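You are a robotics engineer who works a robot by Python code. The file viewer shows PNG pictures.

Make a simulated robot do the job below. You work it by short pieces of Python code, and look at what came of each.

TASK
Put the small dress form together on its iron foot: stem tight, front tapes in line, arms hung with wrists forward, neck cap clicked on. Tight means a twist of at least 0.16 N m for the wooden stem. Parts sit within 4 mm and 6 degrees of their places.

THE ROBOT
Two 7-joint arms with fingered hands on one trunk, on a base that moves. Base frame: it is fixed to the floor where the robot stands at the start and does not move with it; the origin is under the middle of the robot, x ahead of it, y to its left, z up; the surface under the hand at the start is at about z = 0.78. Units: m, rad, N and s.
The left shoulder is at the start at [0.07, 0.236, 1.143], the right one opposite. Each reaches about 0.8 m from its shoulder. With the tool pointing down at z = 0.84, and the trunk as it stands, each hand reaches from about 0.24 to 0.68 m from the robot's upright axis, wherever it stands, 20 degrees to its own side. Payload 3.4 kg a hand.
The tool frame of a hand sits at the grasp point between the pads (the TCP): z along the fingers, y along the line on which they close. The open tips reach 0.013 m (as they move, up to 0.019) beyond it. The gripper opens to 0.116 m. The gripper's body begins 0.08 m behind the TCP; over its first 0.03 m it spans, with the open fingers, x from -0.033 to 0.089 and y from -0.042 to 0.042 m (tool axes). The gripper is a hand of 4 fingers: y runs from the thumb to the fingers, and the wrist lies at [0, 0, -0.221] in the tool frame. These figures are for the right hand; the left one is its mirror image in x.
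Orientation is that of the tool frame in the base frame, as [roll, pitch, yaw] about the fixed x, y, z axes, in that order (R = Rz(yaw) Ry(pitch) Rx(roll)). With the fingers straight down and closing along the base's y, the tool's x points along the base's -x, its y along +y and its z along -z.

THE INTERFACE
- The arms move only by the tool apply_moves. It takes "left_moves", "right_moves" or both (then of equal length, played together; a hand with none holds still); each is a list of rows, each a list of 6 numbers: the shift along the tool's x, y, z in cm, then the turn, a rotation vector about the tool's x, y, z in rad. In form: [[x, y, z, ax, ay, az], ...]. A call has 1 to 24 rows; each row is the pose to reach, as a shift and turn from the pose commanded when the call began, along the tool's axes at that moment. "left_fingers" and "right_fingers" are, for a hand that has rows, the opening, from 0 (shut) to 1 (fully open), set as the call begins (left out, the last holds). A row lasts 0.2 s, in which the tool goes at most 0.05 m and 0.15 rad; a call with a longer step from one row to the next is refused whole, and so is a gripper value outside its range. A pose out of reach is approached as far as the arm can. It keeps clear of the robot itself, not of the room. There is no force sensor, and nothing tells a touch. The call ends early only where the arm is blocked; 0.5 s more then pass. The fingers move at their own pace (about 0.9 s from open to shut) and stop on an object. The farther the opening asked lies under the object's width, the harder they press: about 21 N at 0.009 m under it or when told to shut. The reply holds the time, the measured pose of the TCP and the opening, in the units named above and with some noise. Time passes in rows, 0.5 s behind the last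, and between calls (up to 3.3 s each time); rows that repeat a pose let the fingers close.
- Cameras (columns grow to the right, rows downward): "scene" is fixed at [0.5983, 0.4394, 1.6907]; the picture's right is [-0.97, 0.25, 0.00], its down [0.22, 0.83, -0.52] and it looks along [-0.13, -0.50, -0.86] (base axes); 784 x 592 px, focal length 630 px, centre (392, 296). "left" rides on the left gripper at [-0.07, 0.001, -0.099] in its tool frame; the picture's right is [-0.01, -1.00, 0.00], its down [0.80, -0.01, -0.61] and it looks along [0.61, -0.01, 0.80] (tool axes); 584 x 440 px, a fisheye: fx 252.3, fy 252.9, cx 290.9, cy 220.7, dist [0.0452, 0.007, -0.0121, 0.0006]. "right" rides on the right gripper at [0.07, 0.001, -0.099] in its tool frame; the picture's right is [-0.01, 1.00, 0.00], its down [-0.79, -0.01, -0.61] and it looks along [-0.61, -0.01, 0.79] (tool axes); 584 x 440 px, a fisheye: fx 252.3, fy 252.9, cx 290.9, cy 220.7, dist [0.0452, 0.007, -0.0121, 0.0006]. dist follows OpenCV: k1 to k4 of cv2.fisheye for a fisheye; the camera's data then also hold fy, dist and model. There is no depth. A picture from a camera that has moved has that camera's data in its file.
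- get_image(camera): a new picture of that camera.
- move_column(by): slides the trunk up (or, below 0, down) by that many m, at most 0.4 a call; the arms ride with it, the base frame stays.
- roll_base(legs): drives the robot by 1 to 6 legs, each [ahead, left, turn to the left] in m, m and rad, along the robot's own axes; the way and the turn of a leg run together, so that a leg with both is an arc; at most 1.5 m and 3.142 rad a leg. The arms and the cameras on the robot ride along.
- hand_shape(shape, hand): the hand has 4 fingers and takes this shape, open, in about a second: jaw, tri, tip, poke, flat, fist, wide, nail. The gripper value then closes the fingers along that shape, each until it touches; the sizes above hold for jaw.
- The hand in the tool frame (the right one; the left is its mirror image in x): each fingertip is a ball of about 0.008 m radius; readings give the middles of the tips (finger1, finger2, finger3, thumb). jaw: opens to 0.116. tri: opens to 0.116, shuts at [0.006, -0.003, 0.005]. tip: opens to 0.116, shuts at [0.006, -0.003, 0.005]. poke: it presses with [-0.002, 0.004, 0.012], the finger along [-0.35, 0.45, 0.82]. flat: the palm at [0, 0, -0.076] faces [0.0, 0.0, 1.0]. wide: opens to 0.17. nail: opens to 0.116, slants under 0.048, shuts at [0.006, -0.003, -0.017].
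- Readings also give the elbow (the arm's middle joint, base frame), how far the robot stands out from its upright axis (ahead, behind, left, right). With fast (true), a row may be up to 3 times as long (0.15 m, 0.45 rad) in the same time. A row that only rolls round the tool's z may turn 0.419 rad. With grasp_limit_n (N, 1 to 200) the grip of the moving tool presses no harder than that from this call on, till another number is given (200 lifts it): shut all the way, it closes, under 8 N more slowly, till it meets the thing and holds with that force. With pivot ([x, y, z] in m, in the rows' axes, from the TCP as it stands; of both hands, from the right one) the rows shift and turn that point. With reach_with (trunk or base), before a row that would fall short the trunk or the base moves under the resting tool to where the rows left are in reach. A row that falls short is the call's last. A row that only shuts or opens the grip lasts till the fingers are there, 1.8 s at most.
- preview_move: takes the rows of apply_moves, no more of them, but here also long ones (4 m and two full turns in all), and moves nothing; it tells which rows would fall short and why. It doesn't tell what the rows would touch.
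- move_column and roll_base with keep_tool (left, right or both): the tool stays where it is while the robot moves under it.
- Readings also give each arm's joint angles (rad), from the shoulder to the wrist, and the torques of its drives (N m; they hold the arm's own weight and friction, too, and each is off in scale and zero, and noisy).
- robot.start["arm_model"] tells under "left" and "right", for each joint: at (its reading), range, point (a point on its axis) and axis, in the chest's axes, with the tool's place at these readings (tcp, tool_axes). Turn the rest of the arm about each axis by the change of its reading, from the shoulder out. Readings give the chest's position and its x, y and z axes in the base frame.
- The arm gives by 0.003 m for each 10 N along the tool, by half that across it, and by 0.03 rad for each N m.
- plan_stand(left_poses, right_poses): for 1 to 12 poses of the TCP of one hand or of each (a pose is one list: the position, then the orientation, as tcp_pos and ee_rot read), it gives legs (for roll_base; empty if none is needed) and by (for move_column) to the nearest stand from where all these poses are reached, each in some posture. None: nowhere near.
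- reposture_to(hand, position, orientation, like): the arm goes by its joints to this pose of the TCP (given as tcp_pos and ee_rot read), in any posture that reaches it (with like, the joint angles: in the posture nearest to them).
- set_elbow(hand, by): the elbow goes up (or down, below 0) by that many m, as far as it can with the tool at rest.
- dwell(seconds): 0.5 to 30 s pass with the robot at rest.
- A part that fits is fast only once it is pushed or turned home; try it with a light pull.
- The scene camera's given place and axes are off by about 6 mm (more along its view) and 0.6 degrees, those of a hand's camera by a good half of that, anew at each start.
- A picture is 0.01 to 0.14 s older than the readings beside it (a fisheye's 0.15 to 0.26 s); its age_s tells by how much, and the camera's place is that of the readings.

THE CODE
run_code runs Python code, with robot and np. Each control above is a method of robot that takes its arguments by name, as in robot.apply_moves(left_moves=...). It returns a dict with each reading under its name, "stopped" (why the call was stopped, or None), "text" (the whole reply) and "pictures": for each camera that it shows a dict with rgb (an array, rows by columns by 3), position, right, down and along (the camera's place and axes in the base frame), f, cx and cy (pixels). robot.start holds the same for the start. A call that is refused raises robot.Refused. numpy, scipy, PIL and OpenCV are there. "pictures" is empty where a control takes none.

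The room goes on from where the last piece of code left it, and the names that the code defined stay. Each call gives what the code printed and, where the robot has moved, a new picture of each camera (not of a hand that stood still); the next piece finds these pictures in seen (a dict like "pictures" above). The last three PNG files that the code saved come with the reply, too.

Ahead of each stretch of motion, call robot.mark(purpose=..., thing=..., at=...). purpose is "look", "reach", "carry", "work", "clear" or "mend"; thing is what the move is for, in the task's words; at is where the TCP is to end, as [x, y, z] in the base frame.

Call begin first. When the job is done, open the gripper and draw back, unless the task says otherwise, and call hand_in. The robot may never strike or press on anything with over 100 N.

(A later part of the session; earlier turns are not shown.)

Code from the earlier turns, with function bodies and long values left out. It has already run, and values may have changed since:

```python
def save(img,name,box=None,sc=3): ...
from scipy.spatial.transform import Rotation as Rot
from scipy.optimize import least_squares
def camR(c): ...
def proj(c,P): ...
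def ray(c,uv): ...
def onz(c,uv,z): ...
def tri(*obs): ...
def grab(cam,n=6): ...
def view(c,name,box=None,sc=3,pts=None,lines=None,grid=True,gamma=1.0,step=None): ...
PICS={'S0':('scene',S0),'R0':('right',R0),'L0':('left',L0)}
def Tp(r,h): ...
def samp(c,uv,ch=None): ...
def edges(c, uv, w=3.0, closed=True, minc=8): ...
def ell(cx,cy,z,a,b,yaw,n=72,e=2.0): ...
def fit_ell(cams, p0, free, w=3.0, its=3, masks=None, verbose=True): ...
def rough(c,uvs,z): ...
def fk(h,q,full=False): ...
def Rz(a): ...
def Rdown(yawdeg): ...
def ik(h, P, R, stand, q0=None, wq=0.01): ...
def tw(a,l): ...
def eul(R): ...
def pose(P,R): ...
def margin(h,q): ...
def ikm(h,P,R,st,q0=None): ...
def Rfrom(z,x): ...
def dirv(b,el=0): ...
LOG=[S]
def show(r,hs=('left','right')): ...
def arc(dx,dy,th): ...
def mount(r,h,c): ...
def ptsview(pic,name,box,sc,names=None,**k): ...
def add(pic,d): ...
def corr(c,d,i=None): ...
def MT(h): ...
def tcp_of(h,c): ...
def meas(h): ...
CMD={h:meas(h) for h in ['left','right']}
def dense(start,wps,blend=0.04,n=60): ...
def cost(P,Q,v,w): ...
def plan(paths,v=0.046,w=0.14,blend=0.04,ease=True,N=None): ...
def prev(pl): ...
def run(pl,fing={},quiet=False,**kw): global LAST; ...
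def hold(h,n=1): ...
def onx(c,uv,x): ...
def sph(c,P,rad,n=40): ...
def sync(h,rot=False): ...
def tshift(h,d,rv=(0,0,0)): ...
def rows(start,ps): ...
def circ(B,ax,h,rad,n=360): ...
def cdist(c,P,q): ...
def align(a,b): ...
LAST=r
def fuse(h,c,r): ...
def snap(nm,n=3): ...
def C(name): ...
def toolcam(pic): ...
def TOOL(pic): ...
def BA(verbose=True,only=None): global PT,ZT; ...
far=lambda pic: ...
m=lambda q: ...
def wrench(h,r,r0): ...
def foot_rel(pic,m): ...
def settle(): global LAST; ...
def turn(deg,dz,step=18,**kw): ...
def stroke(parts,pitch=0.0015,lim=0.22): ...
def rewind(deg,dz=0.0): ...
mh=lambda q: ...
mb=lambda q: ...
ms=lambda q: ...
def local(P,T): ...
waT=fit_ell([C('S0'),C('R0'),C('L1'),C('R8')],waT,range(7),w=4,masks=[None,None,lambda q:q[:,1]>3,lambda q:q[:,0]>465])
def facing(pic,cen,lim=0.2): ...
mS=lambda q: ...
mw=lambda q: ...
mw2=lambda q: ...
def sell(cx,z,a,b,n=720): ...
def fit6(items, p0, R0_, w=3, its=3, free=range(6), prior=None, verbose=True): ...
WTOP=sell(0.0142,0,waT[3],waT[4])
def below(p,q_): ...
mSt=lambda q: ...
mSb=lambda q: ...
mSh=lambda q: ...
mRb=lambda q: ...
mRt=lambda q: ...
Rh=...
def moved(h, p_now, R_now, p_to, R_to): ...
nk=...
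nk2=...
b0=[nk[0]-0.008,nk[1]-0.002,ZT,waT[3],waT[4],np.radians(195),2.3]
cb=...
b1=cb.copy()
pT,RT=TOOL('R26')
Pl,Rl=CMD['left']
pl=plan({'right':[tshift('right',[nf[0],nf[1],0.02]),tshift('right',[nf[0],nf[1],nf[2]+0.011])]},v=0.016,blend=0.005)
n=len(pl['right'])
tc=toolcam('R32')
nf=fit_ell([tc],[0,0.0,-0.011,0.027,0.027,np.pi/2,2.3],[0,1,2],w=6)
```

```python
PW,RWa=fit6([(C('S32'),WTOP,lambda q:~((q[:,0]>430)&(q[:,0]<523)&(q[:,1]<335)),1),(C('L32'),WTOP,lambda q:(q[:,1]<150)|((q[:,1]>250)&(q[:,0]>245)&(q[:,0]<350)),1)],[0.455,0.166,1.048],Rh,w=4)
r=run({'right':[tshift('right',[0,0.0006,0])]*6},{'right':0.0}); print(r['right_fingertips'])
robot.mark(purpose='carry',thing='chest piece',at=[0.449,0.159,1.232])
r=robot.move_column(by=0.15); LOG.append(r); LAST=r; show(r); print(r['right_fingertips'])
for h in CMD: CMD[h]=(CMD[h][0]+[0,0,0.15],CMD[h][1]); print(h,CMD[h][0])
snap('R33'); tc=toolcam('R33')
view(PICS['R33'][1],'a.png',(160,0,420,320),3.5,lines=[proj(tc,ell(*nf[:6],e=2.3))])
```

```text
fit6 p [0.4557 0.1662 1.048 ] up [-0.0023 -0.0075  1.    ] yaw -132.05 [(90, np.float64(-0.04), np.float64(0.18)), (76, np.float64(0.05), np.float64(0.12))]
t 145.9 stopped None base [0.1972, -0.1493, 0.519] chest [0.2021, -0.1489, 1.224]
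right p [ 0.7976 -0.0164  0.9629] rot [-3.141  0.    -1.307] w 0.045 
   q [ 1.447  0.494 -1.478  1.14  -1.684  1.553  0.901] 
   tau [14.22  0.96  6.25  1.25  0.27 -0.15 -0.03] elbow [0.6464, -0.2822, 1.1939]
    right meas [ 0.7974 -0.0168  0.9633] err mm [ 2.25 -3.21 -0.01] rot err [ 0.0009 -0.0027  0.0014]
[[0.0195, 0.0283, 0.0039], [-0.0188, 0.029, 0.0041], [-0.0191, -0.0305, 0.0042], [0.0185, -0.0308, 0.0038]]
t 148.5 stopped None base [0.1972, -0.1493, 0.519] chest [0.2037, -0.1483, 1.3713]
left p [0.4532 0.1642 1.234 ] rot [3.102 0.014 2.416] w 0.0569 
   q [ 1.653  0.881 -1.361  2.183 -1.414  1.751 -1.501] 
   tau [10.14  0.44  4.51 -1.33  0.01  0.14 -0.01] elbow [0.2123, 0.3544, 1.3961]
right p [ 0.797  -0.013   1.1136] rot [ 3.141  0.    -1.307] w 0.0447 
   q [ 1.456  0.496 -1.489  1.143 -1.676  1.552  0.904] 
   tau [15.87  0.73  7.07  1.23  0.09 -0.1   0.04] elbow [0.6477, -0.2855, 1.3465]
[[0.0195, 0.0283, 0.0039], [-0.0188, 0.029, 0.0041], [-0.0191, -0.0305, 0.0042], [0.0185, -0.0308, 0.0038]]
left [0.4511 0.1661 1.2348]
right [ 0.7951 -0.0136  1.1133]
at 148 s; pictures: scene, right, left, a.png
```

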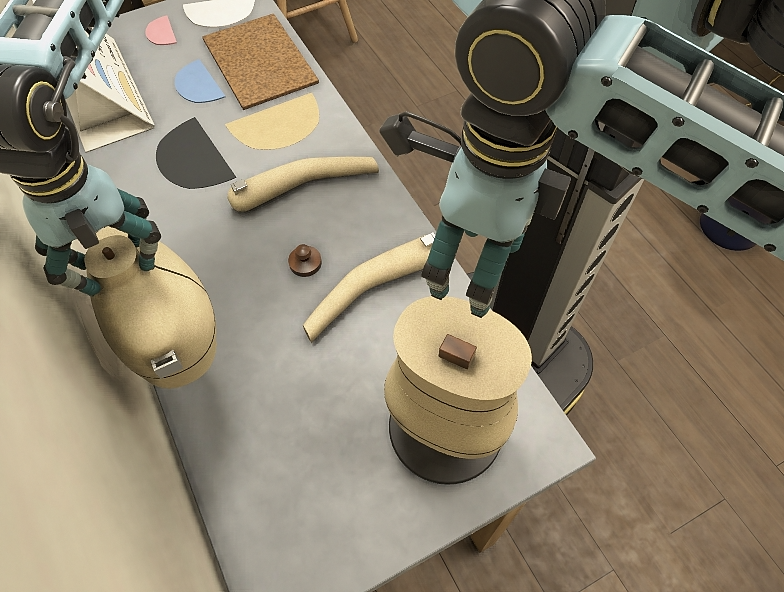

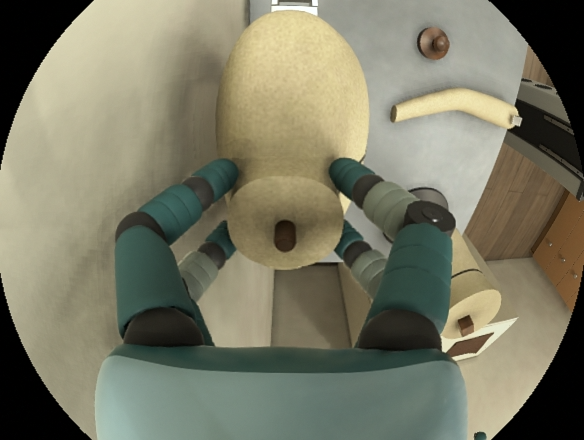

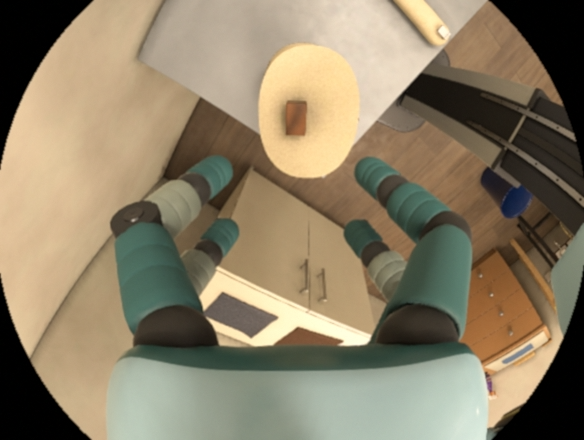

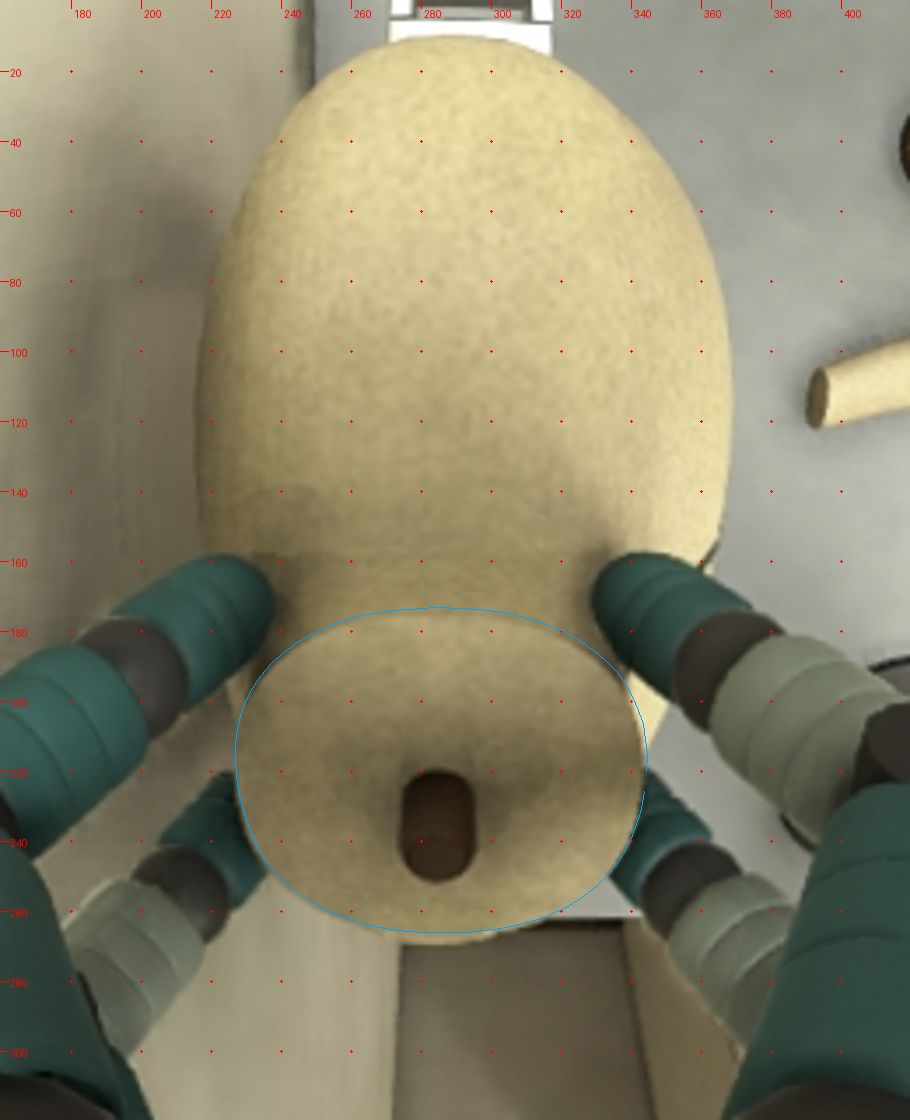

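```python
snap('S33',5); snap('L33'); snap('R33')
allm=lambda q:np.ones(len(q),bool)
PW,RWa=fit6([(C('S33'),WTOP,lambda q:~((q[:,0]>428)&(q[:,0]<495)&(q[:,1]<320)),1),(C('L32'),WTOP,lambda q:(q[:,1]<150)|((q[:,1]>250)&(q[:,0]>245)&(q[:,0]<350)),.7),(C('L33'),WTOP,lambda q:q[:,1]>70,.7),(C('R33'),WTOP,lambda q:(q[:,0]>462)&(q[:,1]<335),.5)],[0.455,0.166,1.048],Rz(np.radians(228.5)),w=3,free=[0,1,2,5])
FY=np.degrees(np.arctan2(RWa[1,0],RWa[0,0]))%360; print(FY)
RC=Rdown(FY-90-0.4); mort_t=np.array([-0.0005,0.0003-0.0094,0.1838])
Pt=PW+[0,0,0.028]-RC@mort_t-np.array([0.0012,-0.001,0.001])
Pl,Rl=CMD['left']
pl=plan({'right':[(np.array([0.74,-0.01,1.24]),Rdown(112)),(np.array([0.56,0.1,1.29]),Rdown(130)),(Pt+[0,0,0.015],RC),(Pt,RC)],
         'left':[(np.array([0.34,0.29,1.23]),Rdown(20)),(np.array([0.26,0.355,1.11]),Rdown(76))]},v=0.034,w=0.14,blend=0.05)
rp=prev(pl)
if 'every row is in reach' in rp['text']:
    r=run(pl); print(r['right_fingertips']); r4=settle(); snap('L34');snap('R34');snap('S34',5)
    view(PICS['S34'][1],'a.png',(340,150,600,470),3.5)
    view(PICS['L34'][1],'b.png',(400,180,584,440),4)
```

```text
fit6 p [0.4558 0.1664 1.0484] up [0. 0. 1.] yaw -131.97 [(100, np.float64(-0.0), np.float64(0.21)), (77, np.float64(0.35), np.float64(0.36)), (86, np.float64(0.24), np.float64(0.53)), (64, np.float64(0.5), np.float64(0.57))]
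228.03098036577197
17 rows; every row is in reach
left fingertips at the last pose, as now bent (base frame): [[0.23, 0.381, 1.106], [0.219, 0.345, 1.106], [0.291, 0.327, 1.106], [0.3, 0.364, 1.106]]
right fingertips at the last pose, as now bent (base frame): [[0.446, 0.126, 1.255], [0.417, 0.15, 1.255], [0.458, 0.195, 1.255], [0.485, 0.168, 1.255]]
t 152.5 stopped None base [0.1972, -0.1493, 0.519] chest [0.2013, -0.1473, 1.3734]
right p [0.4494 0.1597 1.258 ] rot [-3.138 -0.003 -0.74 ] w 0.0446 
   q [ 1.805 -0.187 -1.456  1.309 -1.372  1.696  1.211] 
   tau [10.95  1.93  7.16 -0.88  0.02 -0.26 -0.12] elbow [0.5588, -0.1237, 1.4361]
left p [0.2607 0.3532 1.1106] rot [-3.139  0.002 -1.814] w 0.0569 
   q [ 1.396  1.869 -1.567  2.302 -1.646  1.408 -0.326] 
   tau [ 2.44  2.84  4.27 -0.13 -0.16 -0.04 -0.09] elbow [-0.0382, 0.2964, 1.3837]
    right meas [0.4487 0.1589 1.2581] err mm [-0.15 -1.42 -1.05] rot err [ 0.0008 -0.0036  0.002 ]
    left meas [0.2598 0.3532 1.1109] err mm [-0.24 -1.75  0.89] rot err [ 0.0019 -0.0038 -0.0008]
[[0.0195, 0.0283, 0.0039], [-0.0188, 0.029, 0.0041], [-0.0191, -0.0305, 0.0042], [0.0185, -0.0308, 0.0038]]
at 153 s; pictures: scene, right, left, a.png, b.png
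```

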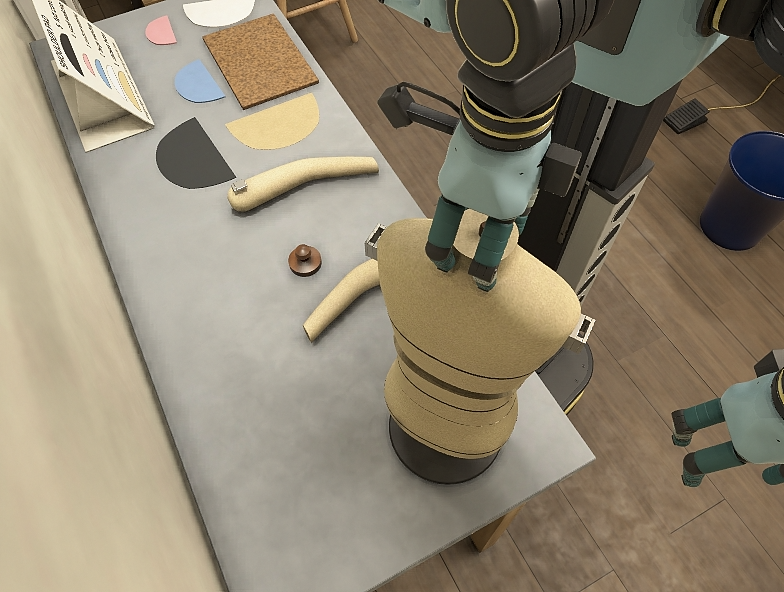

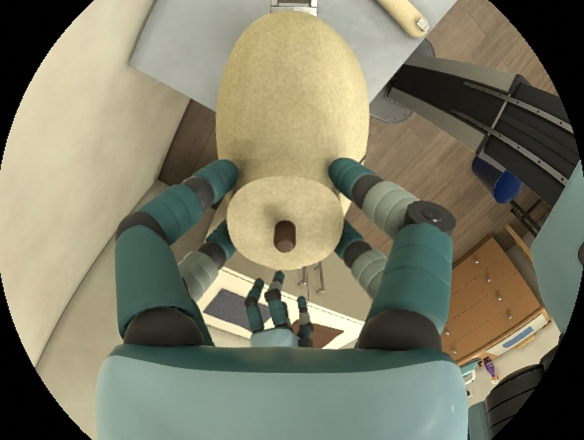

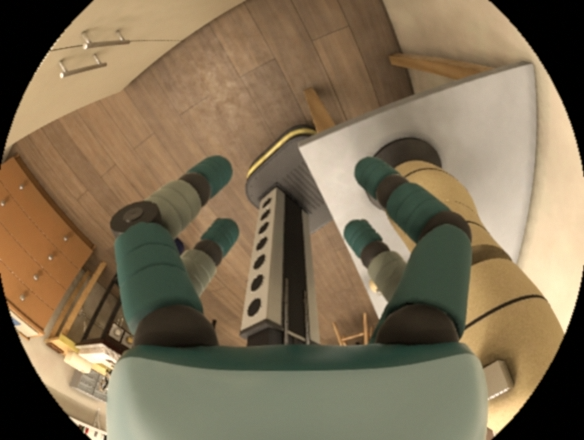

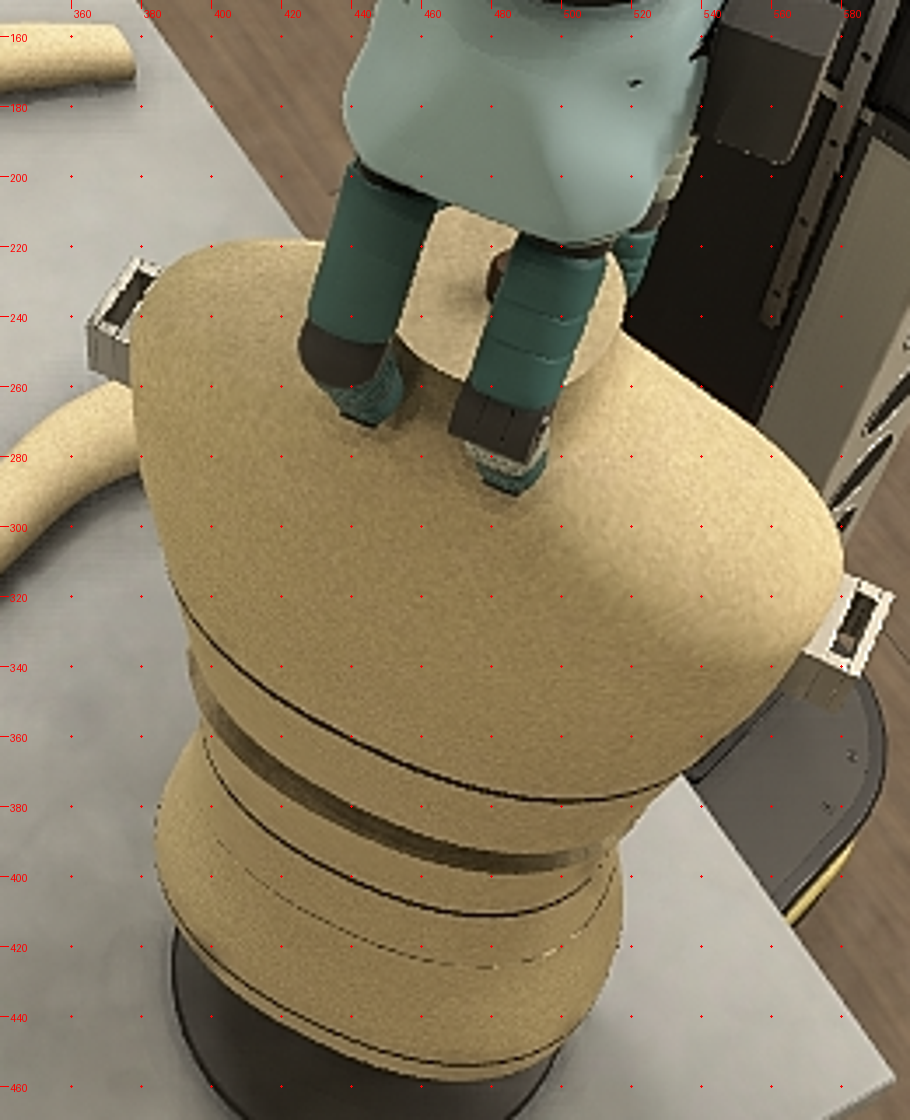

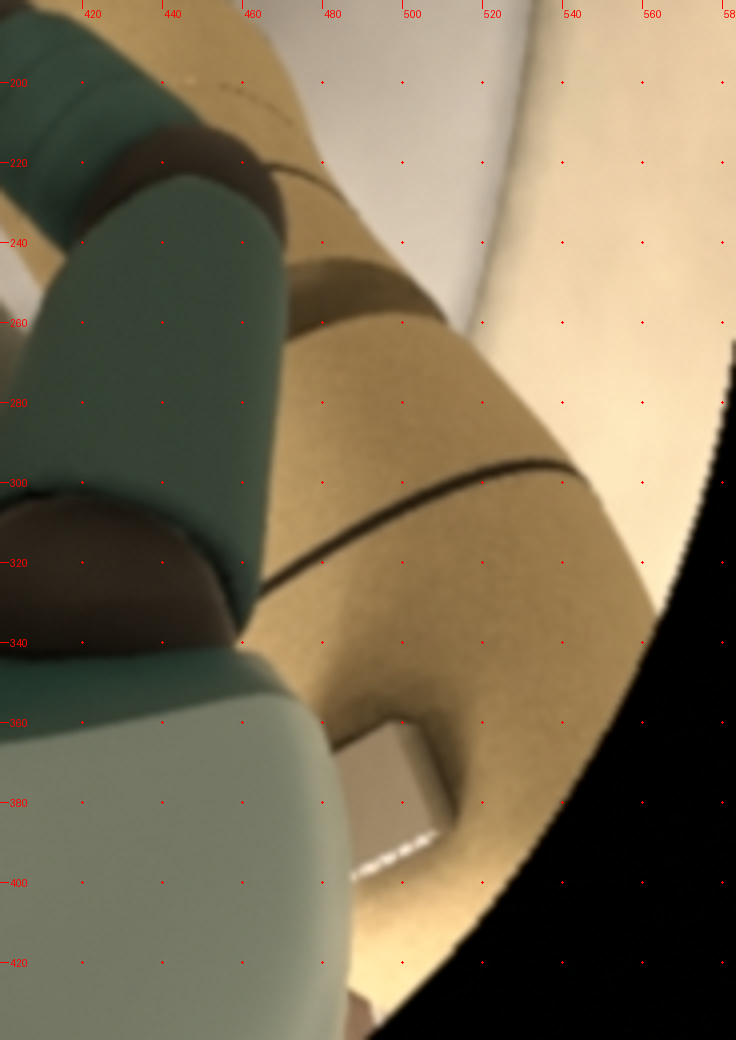

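```python
CBOT=sell(0.0142,0,waT[3],waT[4]); CNK=sell(0.0094,0.1948,0.027,0.027)
cS,cR,cL=C('S34'),C('R34'),C('L34'); pT,RT=TOOL('R34')
pc0=pT+RT@mort_t; Rc0=Rz(np.radians(FY)); print('by hand',pc0,'waist',PW)
SK={'Rf':[0.012+0.0135,-0.111,0.1205],'Rb':[0.012-0.0135,-0.111,0.1205],'Lf':[0.012+0.0135,0.111,0.1205],'Lb':[0.012-0.0135,0.111,0.1205]}
Lk=np.array(list(SK.values()))
view(PICS['S34'][1],'a.png',(355,205,610,420),5,lines=[proj(cS,pc0+L@Rc0.T) for L in (CBOT,CNK)]+[proj(cS,PW+WTOP@RWa.T)],pts=proj(cS,pc0+Lk@Rc0.T),grid=False)
view(PICS['L34'][1],'b.png',(440,220,560,410),6,lines=[proj(cL,pc0+CBOT@Rc0.T),proj(cL,PW+WTOP@RWa.T)],pts=proj(cL,pc0+Lk@Rc0.T))
print(proj(cS,pc0+Lk@Rc0.T),proj(cL,pc0+Lk@Rc0.T))
```

```text
by hand [0.4571 0.167  1.074 ] waist [0.4558 0.1664 1.0484]
[[594.1913 314.0376]
 [584.735  338.2744]
 [373.7396 224.849 ]
 [360.6424 245.1922]] [[473.1529 405.4907]
 [505.6878 389.6122]
 [538.7513 384.7875]
 [555.3486 374.1383]]
at 153 s; pictures: a.png, b.png
```

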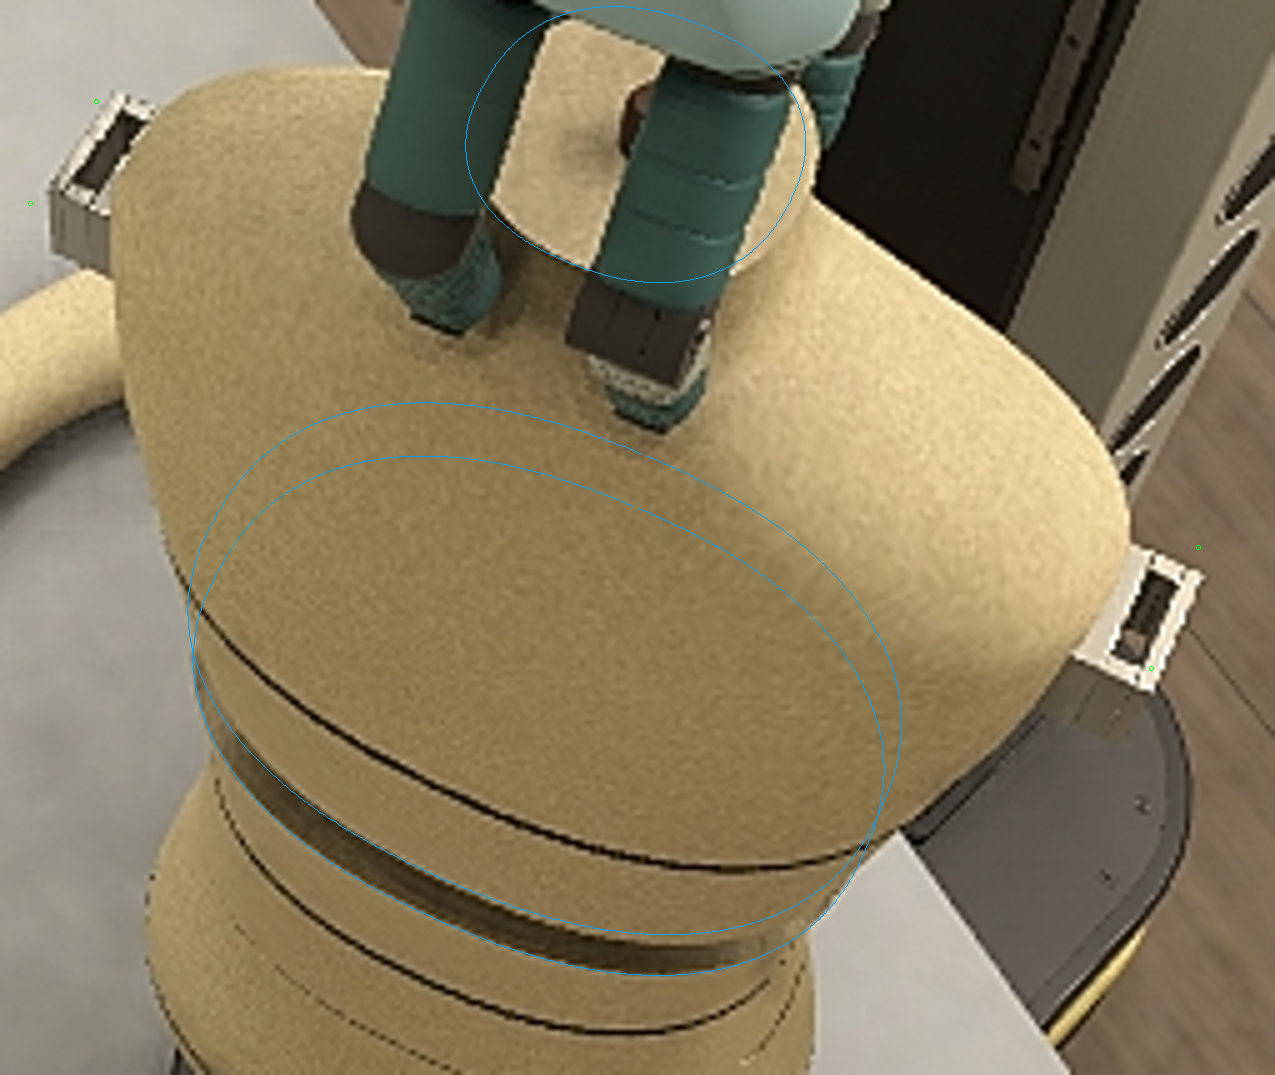

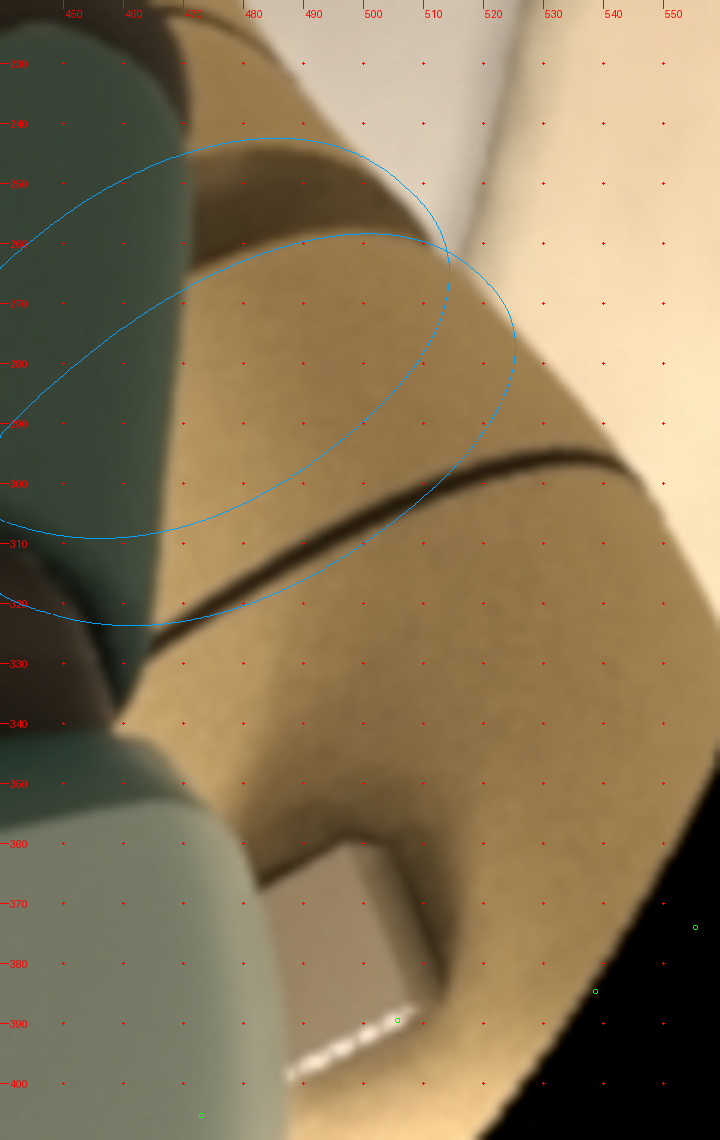

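```python
view(PICS['S34'][1],'a.png',(355,215,395,265),16)
view(PICS['S34'][1],'b.png',(562,305,602,355),16)
view(PICS['L34'][1],'c.png',(280,50,550,160),5)
print(proj(cL,PT['tcorner']))
```

```text
[[299.4278 147.261 ]]
at 153 s; pictures: a.png, b.png, c.png
```

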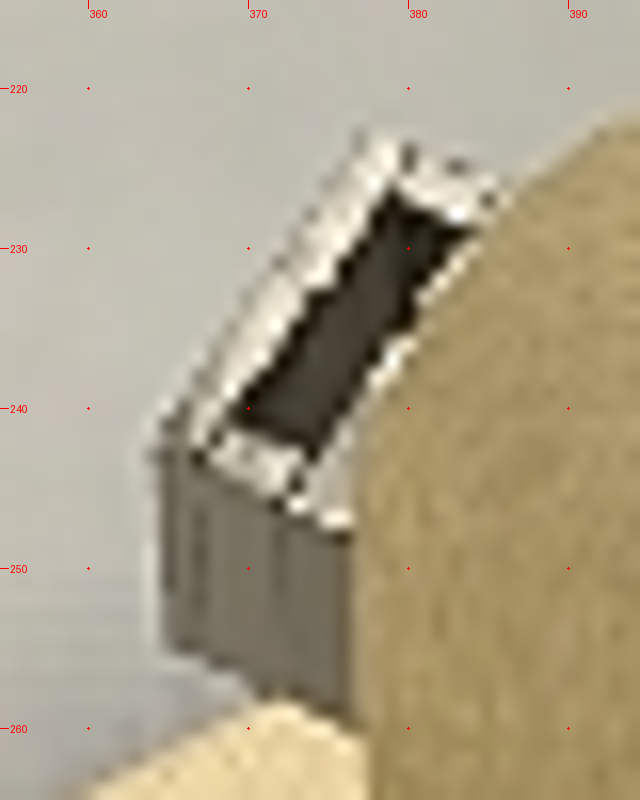

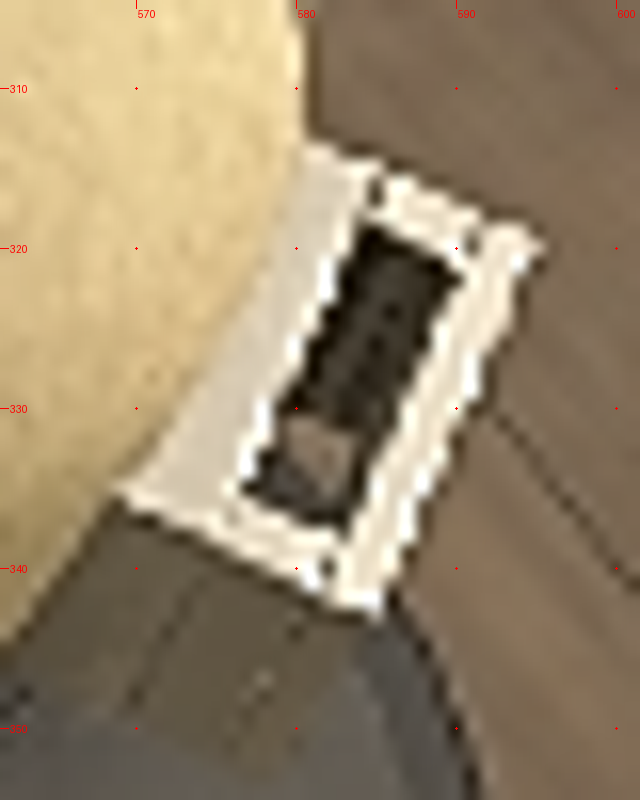

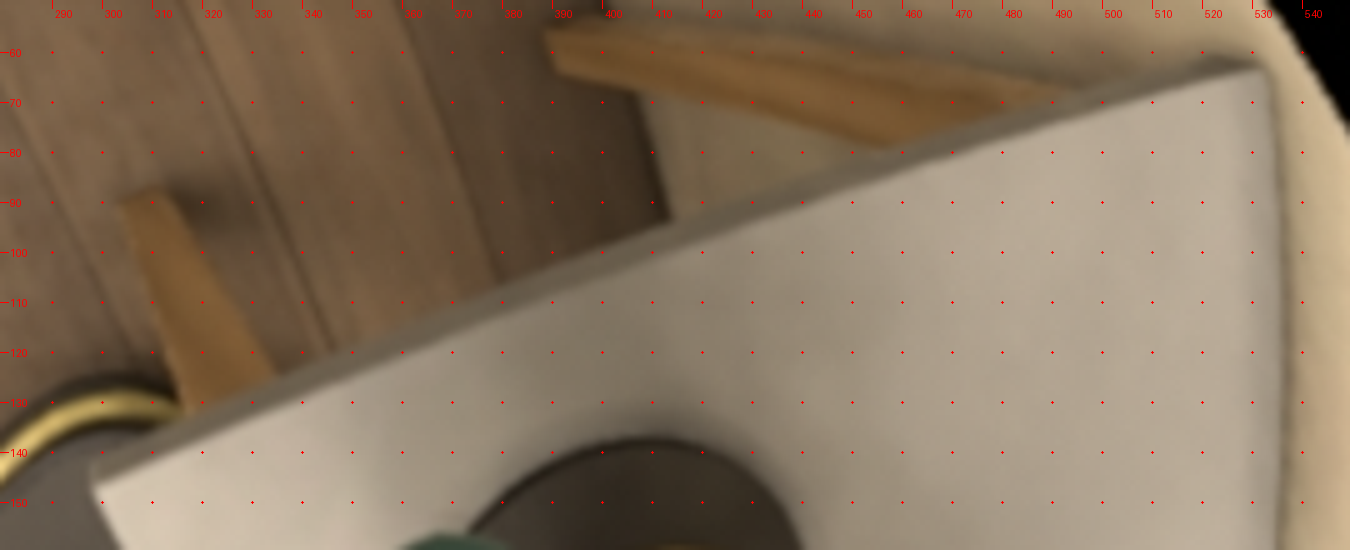

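```python
def getE(c,Pw,mk,w):
    q,ok=edges(c,proj(c,Pw[::4]),w); ok&=mk(q); return q[ok]
def shiftcam(c,d): c2=dict(c); c2['position']=c['position']+d; return c2
def chestfit(nS,nR,nL,slotL,slotR,p0,R0_,dz=0):
    cS,cR,cL=C(nS),C(nR),C(nL); x=np.r_[np.zeros(6),0.105,np.zeros(6)]
    Rx=lambda x:Rot.from_rotvec(x[3:6]).as_matrix()@R0_; Wd=lambda x,L:p0+x[:3]+np.atleast_2d(L)@Rx(x).T; WW=PW+WTOP@RWa.T
    mB=lambda q:below((400,350),(515,385))(q)&(q[:,0]>402)&(q[:,0]<502)
    mN=lambda q:((q[:,0]>455)&(q[:,0]<472)&(q[:,1]>240))|((q[:,0]>503)&(q[:,1]>225))
    for it,w in enumerate([3.5,2,1.5]):
        cl_=shiftcam(cL,x[7:10]); cr_=shiftcam(cR,x[10:13])
        EB=getE(cS,Wd(x,CBOT),mB,min(w,2.2)); EN=getE(cS,Wd(x,CNK),mN,w); ER=getE(cr_,Wd(x,CNK),lambda q:q[:,1]<262,w+2)
        EL=getE(cl_,Wd(x,CBOT),lambda q:(q[:,0]>474)&(q[:,0]<508)&(q[:,1]<268),w); EW=getE(cl_,WW,lambda q:(q[:,0]>474)&(q[:,1]<254),w)
        def f(x):
            cl_=shiftcam(cL,x[7:10]); cr_=shiftcam(cR,x[10:13])
            return np.r_[cdist(cS,Wd(x,CBOT),EB),cdist(cS,Wd(x,CNK),EN),0.5*cdist(cr_,Wd(x,CNK),ER),cdist(cl_,Wd(x,CBOT),EL),cdist(cl_,WW,EW),
                3*(proj(cS,Wd(x,[0.012,x[6],0.1205]))[0]-slotL),3*(proj(cS,Wd(x,[0.012,-x[6],0.1205]))[0]-slotR),x[7:13]/0.0012,(x[6]-0.105)/0.001]
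        s=least_squares(f,x,loss='soft_l1',f_scale=0.5,x_scale=[.001]*3+[.01]*3+[.001]*7); x=s.x
    R=Rx(x); print('chest',p0+x[:3],'up',R[:,2],'yaw',np.degrees(np.arctan2(R[1,0],R[0,0]))%360,'slot',x[6],'camL',x[7:10],'camR',x[10:],[len(e) for e in (EB,EN,ER,EL,EW)],'rms',np.sqrt(np.mean(s.fun**2)))
    view(PICS[nS][1],'a.png',(355,205,610,420),5,lines=[proj(cS,Wd(x,L)) for L in (CBOT,CNK)]+[proj(cS,WW)],pts=list(proj(cS,Wd(x,[[0.012,x[6],0.1205],[0.012,-x[6],0.1205]])))+list(EB),grid=False)
    view(PICS[nL][1],'b.png',(440,220,560,410),6,lines=[proj(cl_,Wd(x,CBOT)),proj(cl_,WW)],pts=proj(cl_,Wd(x,Lk)))
    return p0+x[:3],R
pc,Rc=chestfit('S34','R34','L34',(376.3,234.65),(583.5,328.1),pc0+[-0.0015,0.0015,0],Rz(np.radians(FY-2)))
print('waist',PW,FY,'offset',pc-PW)
```

```text
chest [0.4565 0.1678 1.0729] up [-0.0061 -0.0015  1.    ] yaw 225.78720635343103 slot 0.10535136255665366 camL [0.0011 0.0018 0.0002] camR [-0.0003  0.0005 -0.001 ] [44, 56, 145, 22, 25] rms 0.265453105064607
waist [0.4558 0.1664 1.0484] 228.03098036577197 offset [0.0007 0.0014 0.0245]
at 153 s; pictures: a.png, b.png
```

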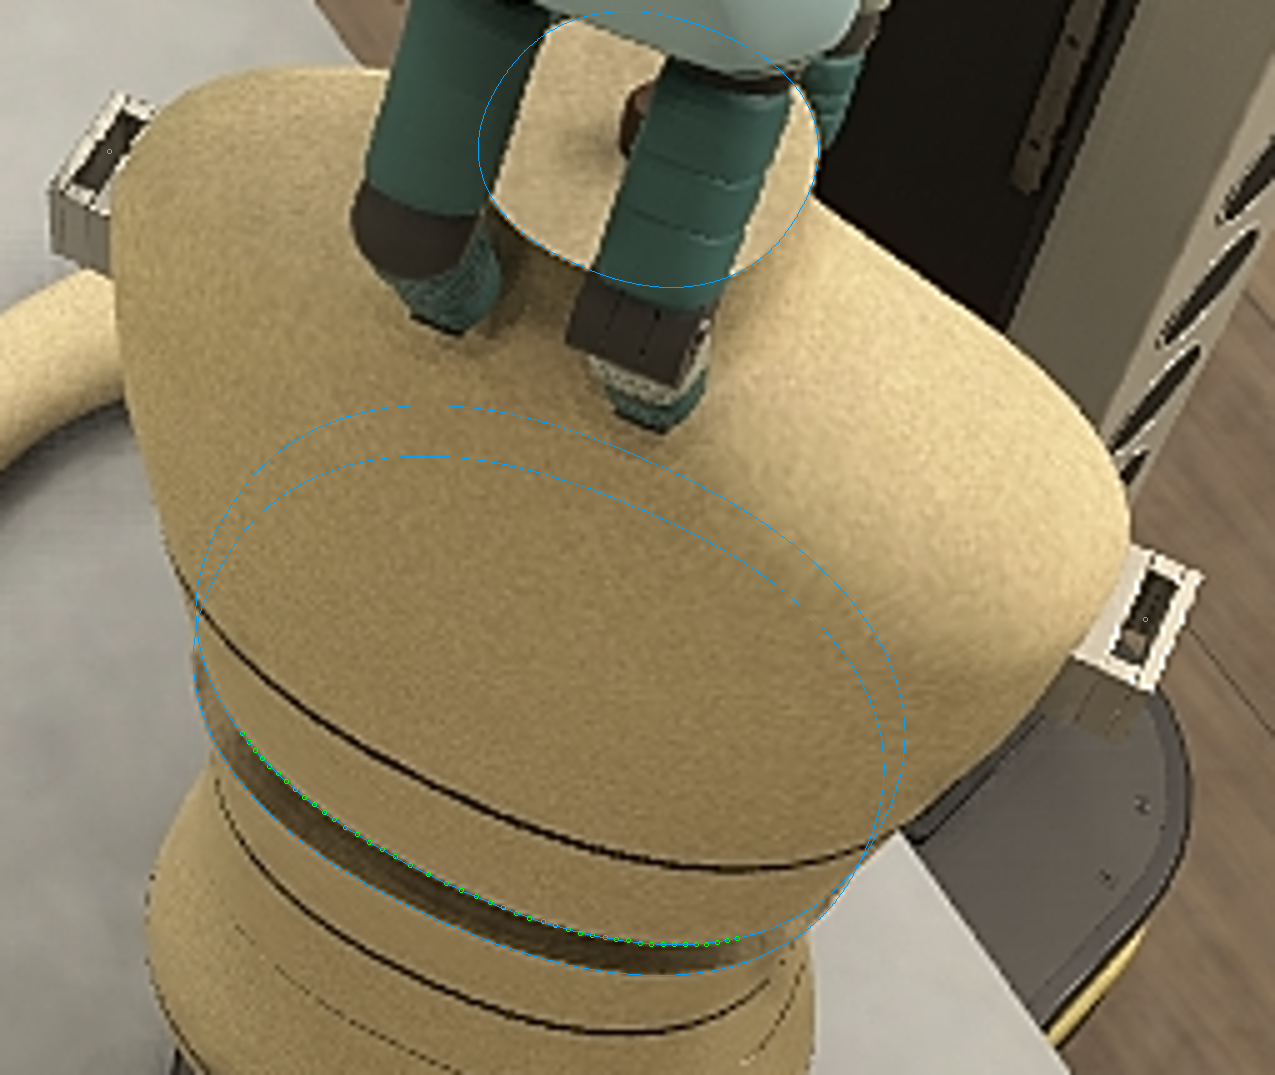

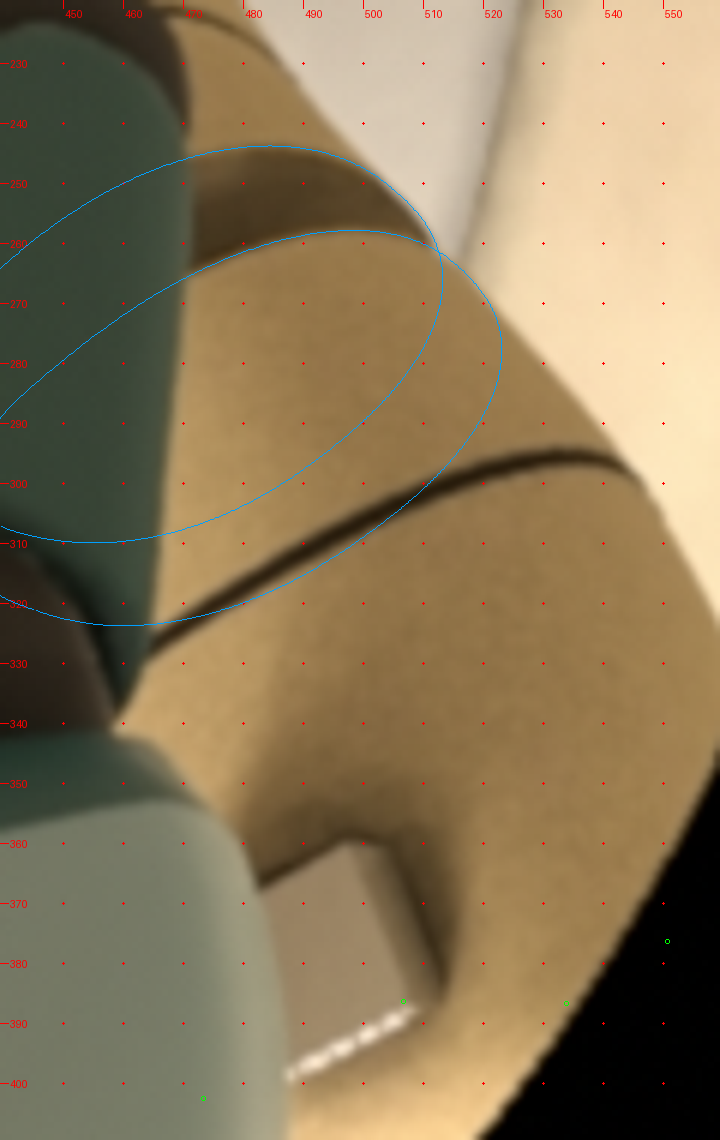

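```python
P,R=moved('right',pc,Rc,np.r_[PW[:2],pc[2]],Rz(np.radians(228.1)))
r=run({'right':[(P+[0,0,-z],R) for z in (0.0,0.001,0.002,0.005,0.008,0.011)]},quiet=True); w=wrench('right',r,r4); print(r4['right_tcp_pos'],r['right_tcp_pos'],w)
if w[2]<5.5:
    r=run({'right':[(P+[0,0,-z],R) for z in (0.016,0.021,0.025,0.0275)]},quiet=True); r=settle(); print(r['right_tcp_pos'],CMD['right'][0],wrench('right',r,r4))
snap('S35',4);snap('L35')
view(PICS['S35'][1],'a.png',(355,205,610,470),4,grid=False)
view(PICS['L35'][1],'b.png',(440,180,560,410),5,grid=False)
```

```text
[0.4503, 0.1596, 1.2583] [0.4523, 0.1578, 1.2485] [ 1.2651 -0.8324 -0.7375  0.1471  0.2785 -0.0003]
[0.4516, 0.1584, 1.2338] [0.4497 0.159  1.2317] [ 1.2649 -0.9247  1.2197  0.138   0.2947 -0.0695]
at 158 s; pictures: scene, right, a.png, b.png
```

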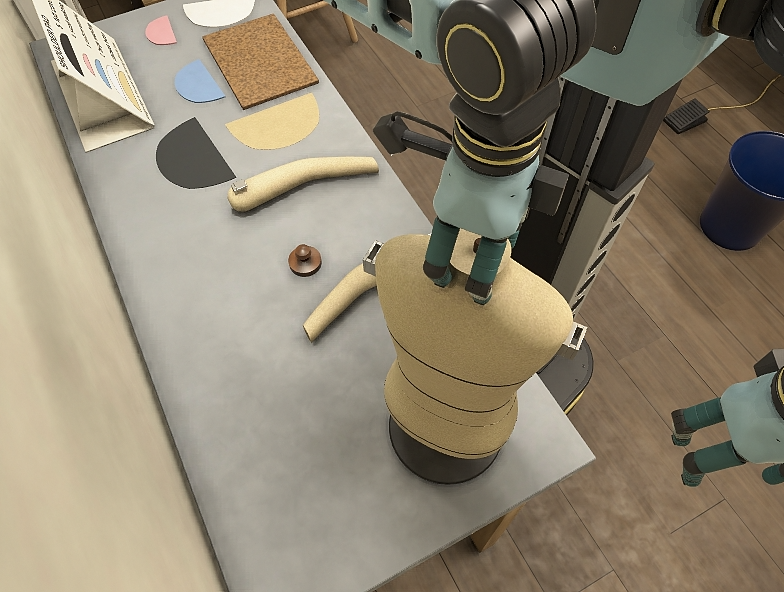

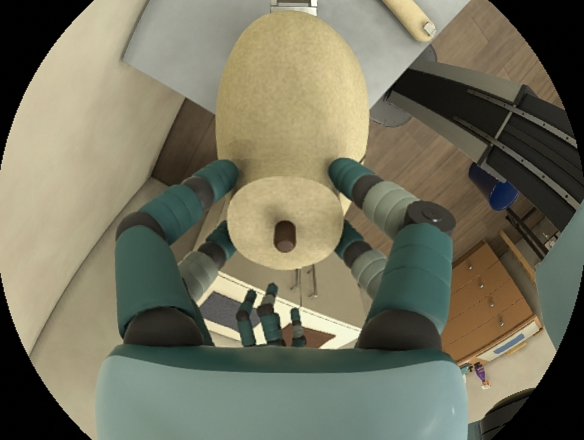

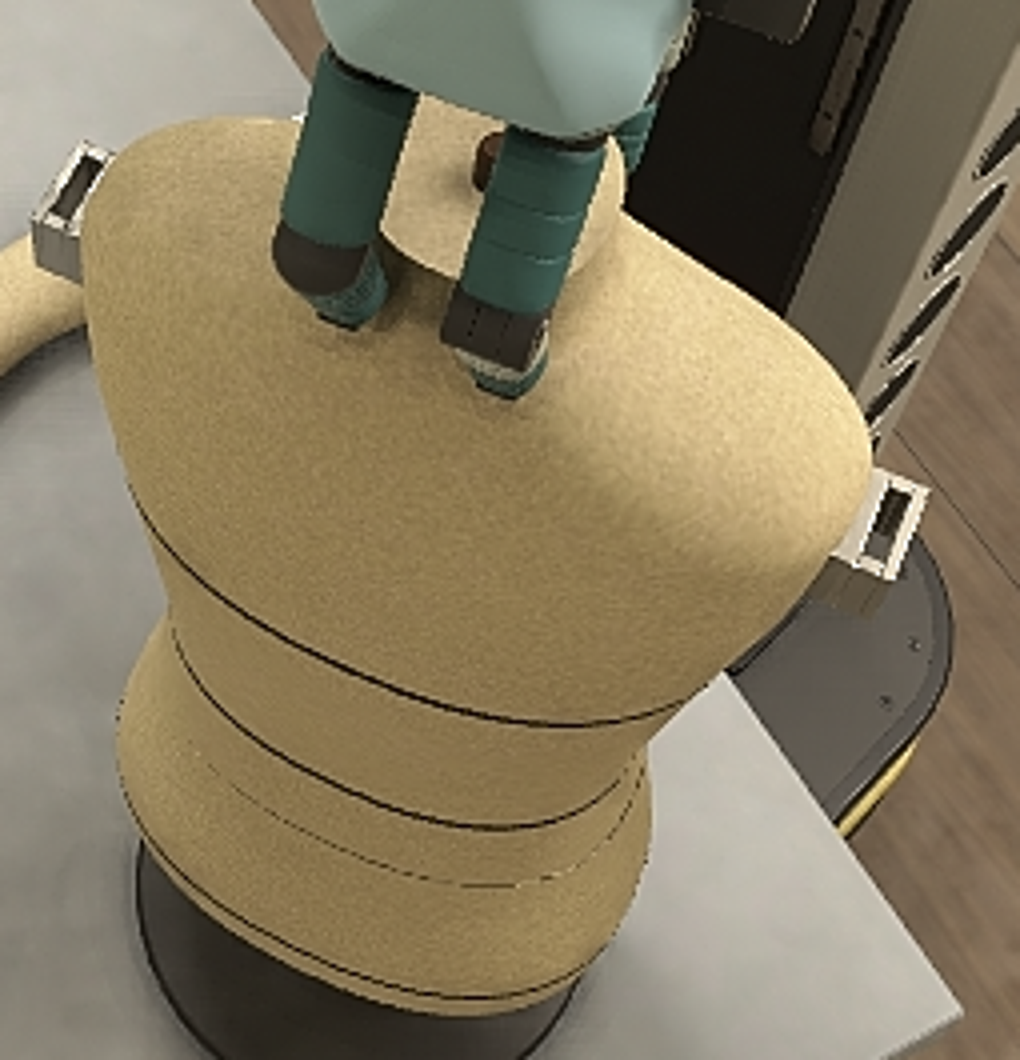

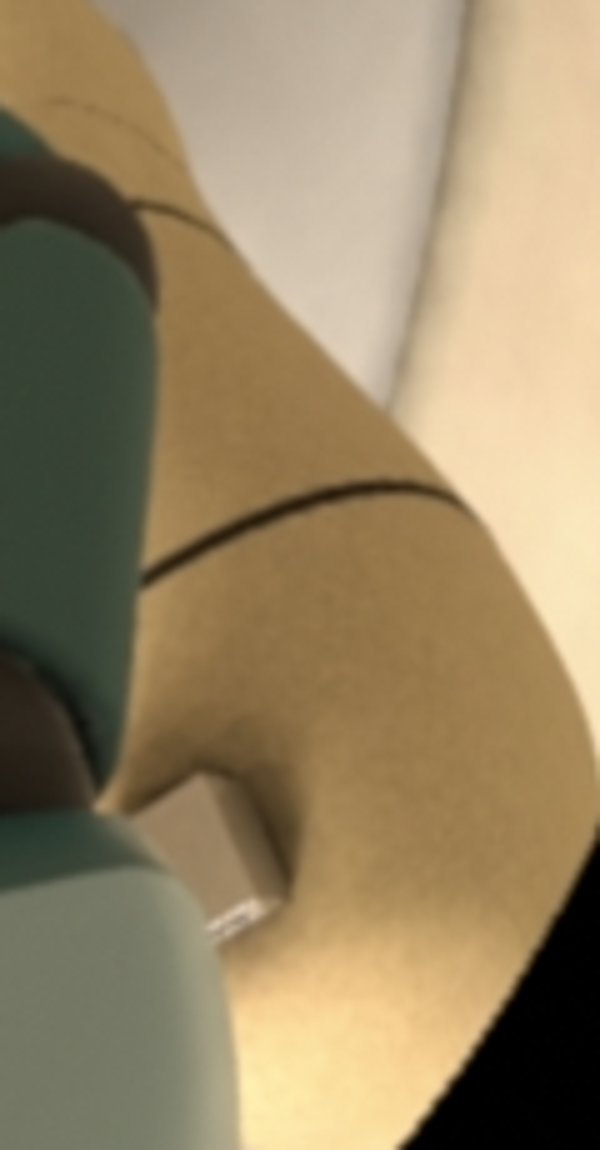

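```python
view(PICS['R0'][1],'a.png',(345,3,395,48),18,step=5)
view(PICS['R8'][1],'b.png',(25,80,80,140),15,step=5)
view(PICS['S2'][1],'c.png',(412,225,448,255),24,step=5)
```

```text
at 158 s; pictures: a.png, b.png, c.png
```

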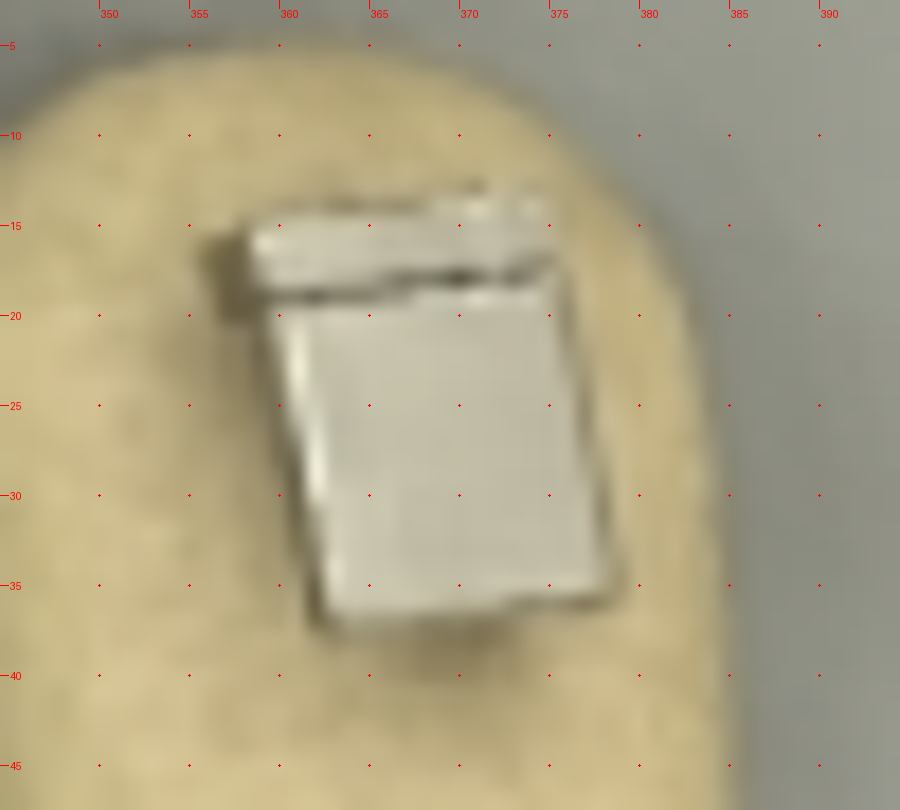

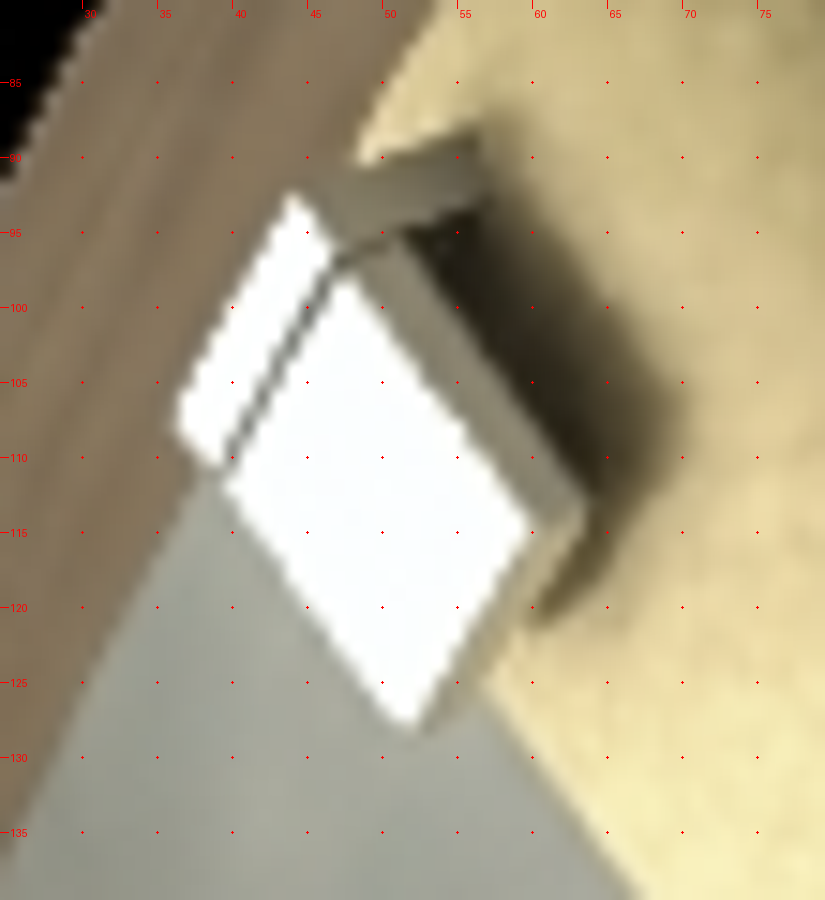

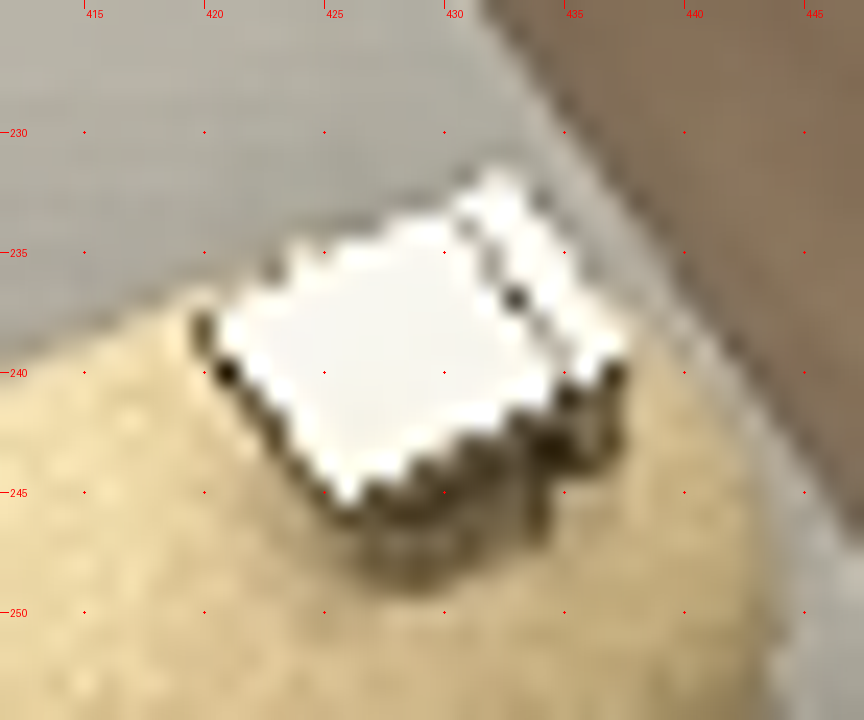

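```python
view(PICS['R21'][1],'a.png',(450,65,495,110),18,step=5)
view(PICS['R22'][1],'b.png',(480,68,535,120),16,step=5)
view(PICS['S33'][1],'c.png',(222,172,256,200),24,step=5)
```

```text
at 158 s; pictures: a.png, b.png, c.png
```

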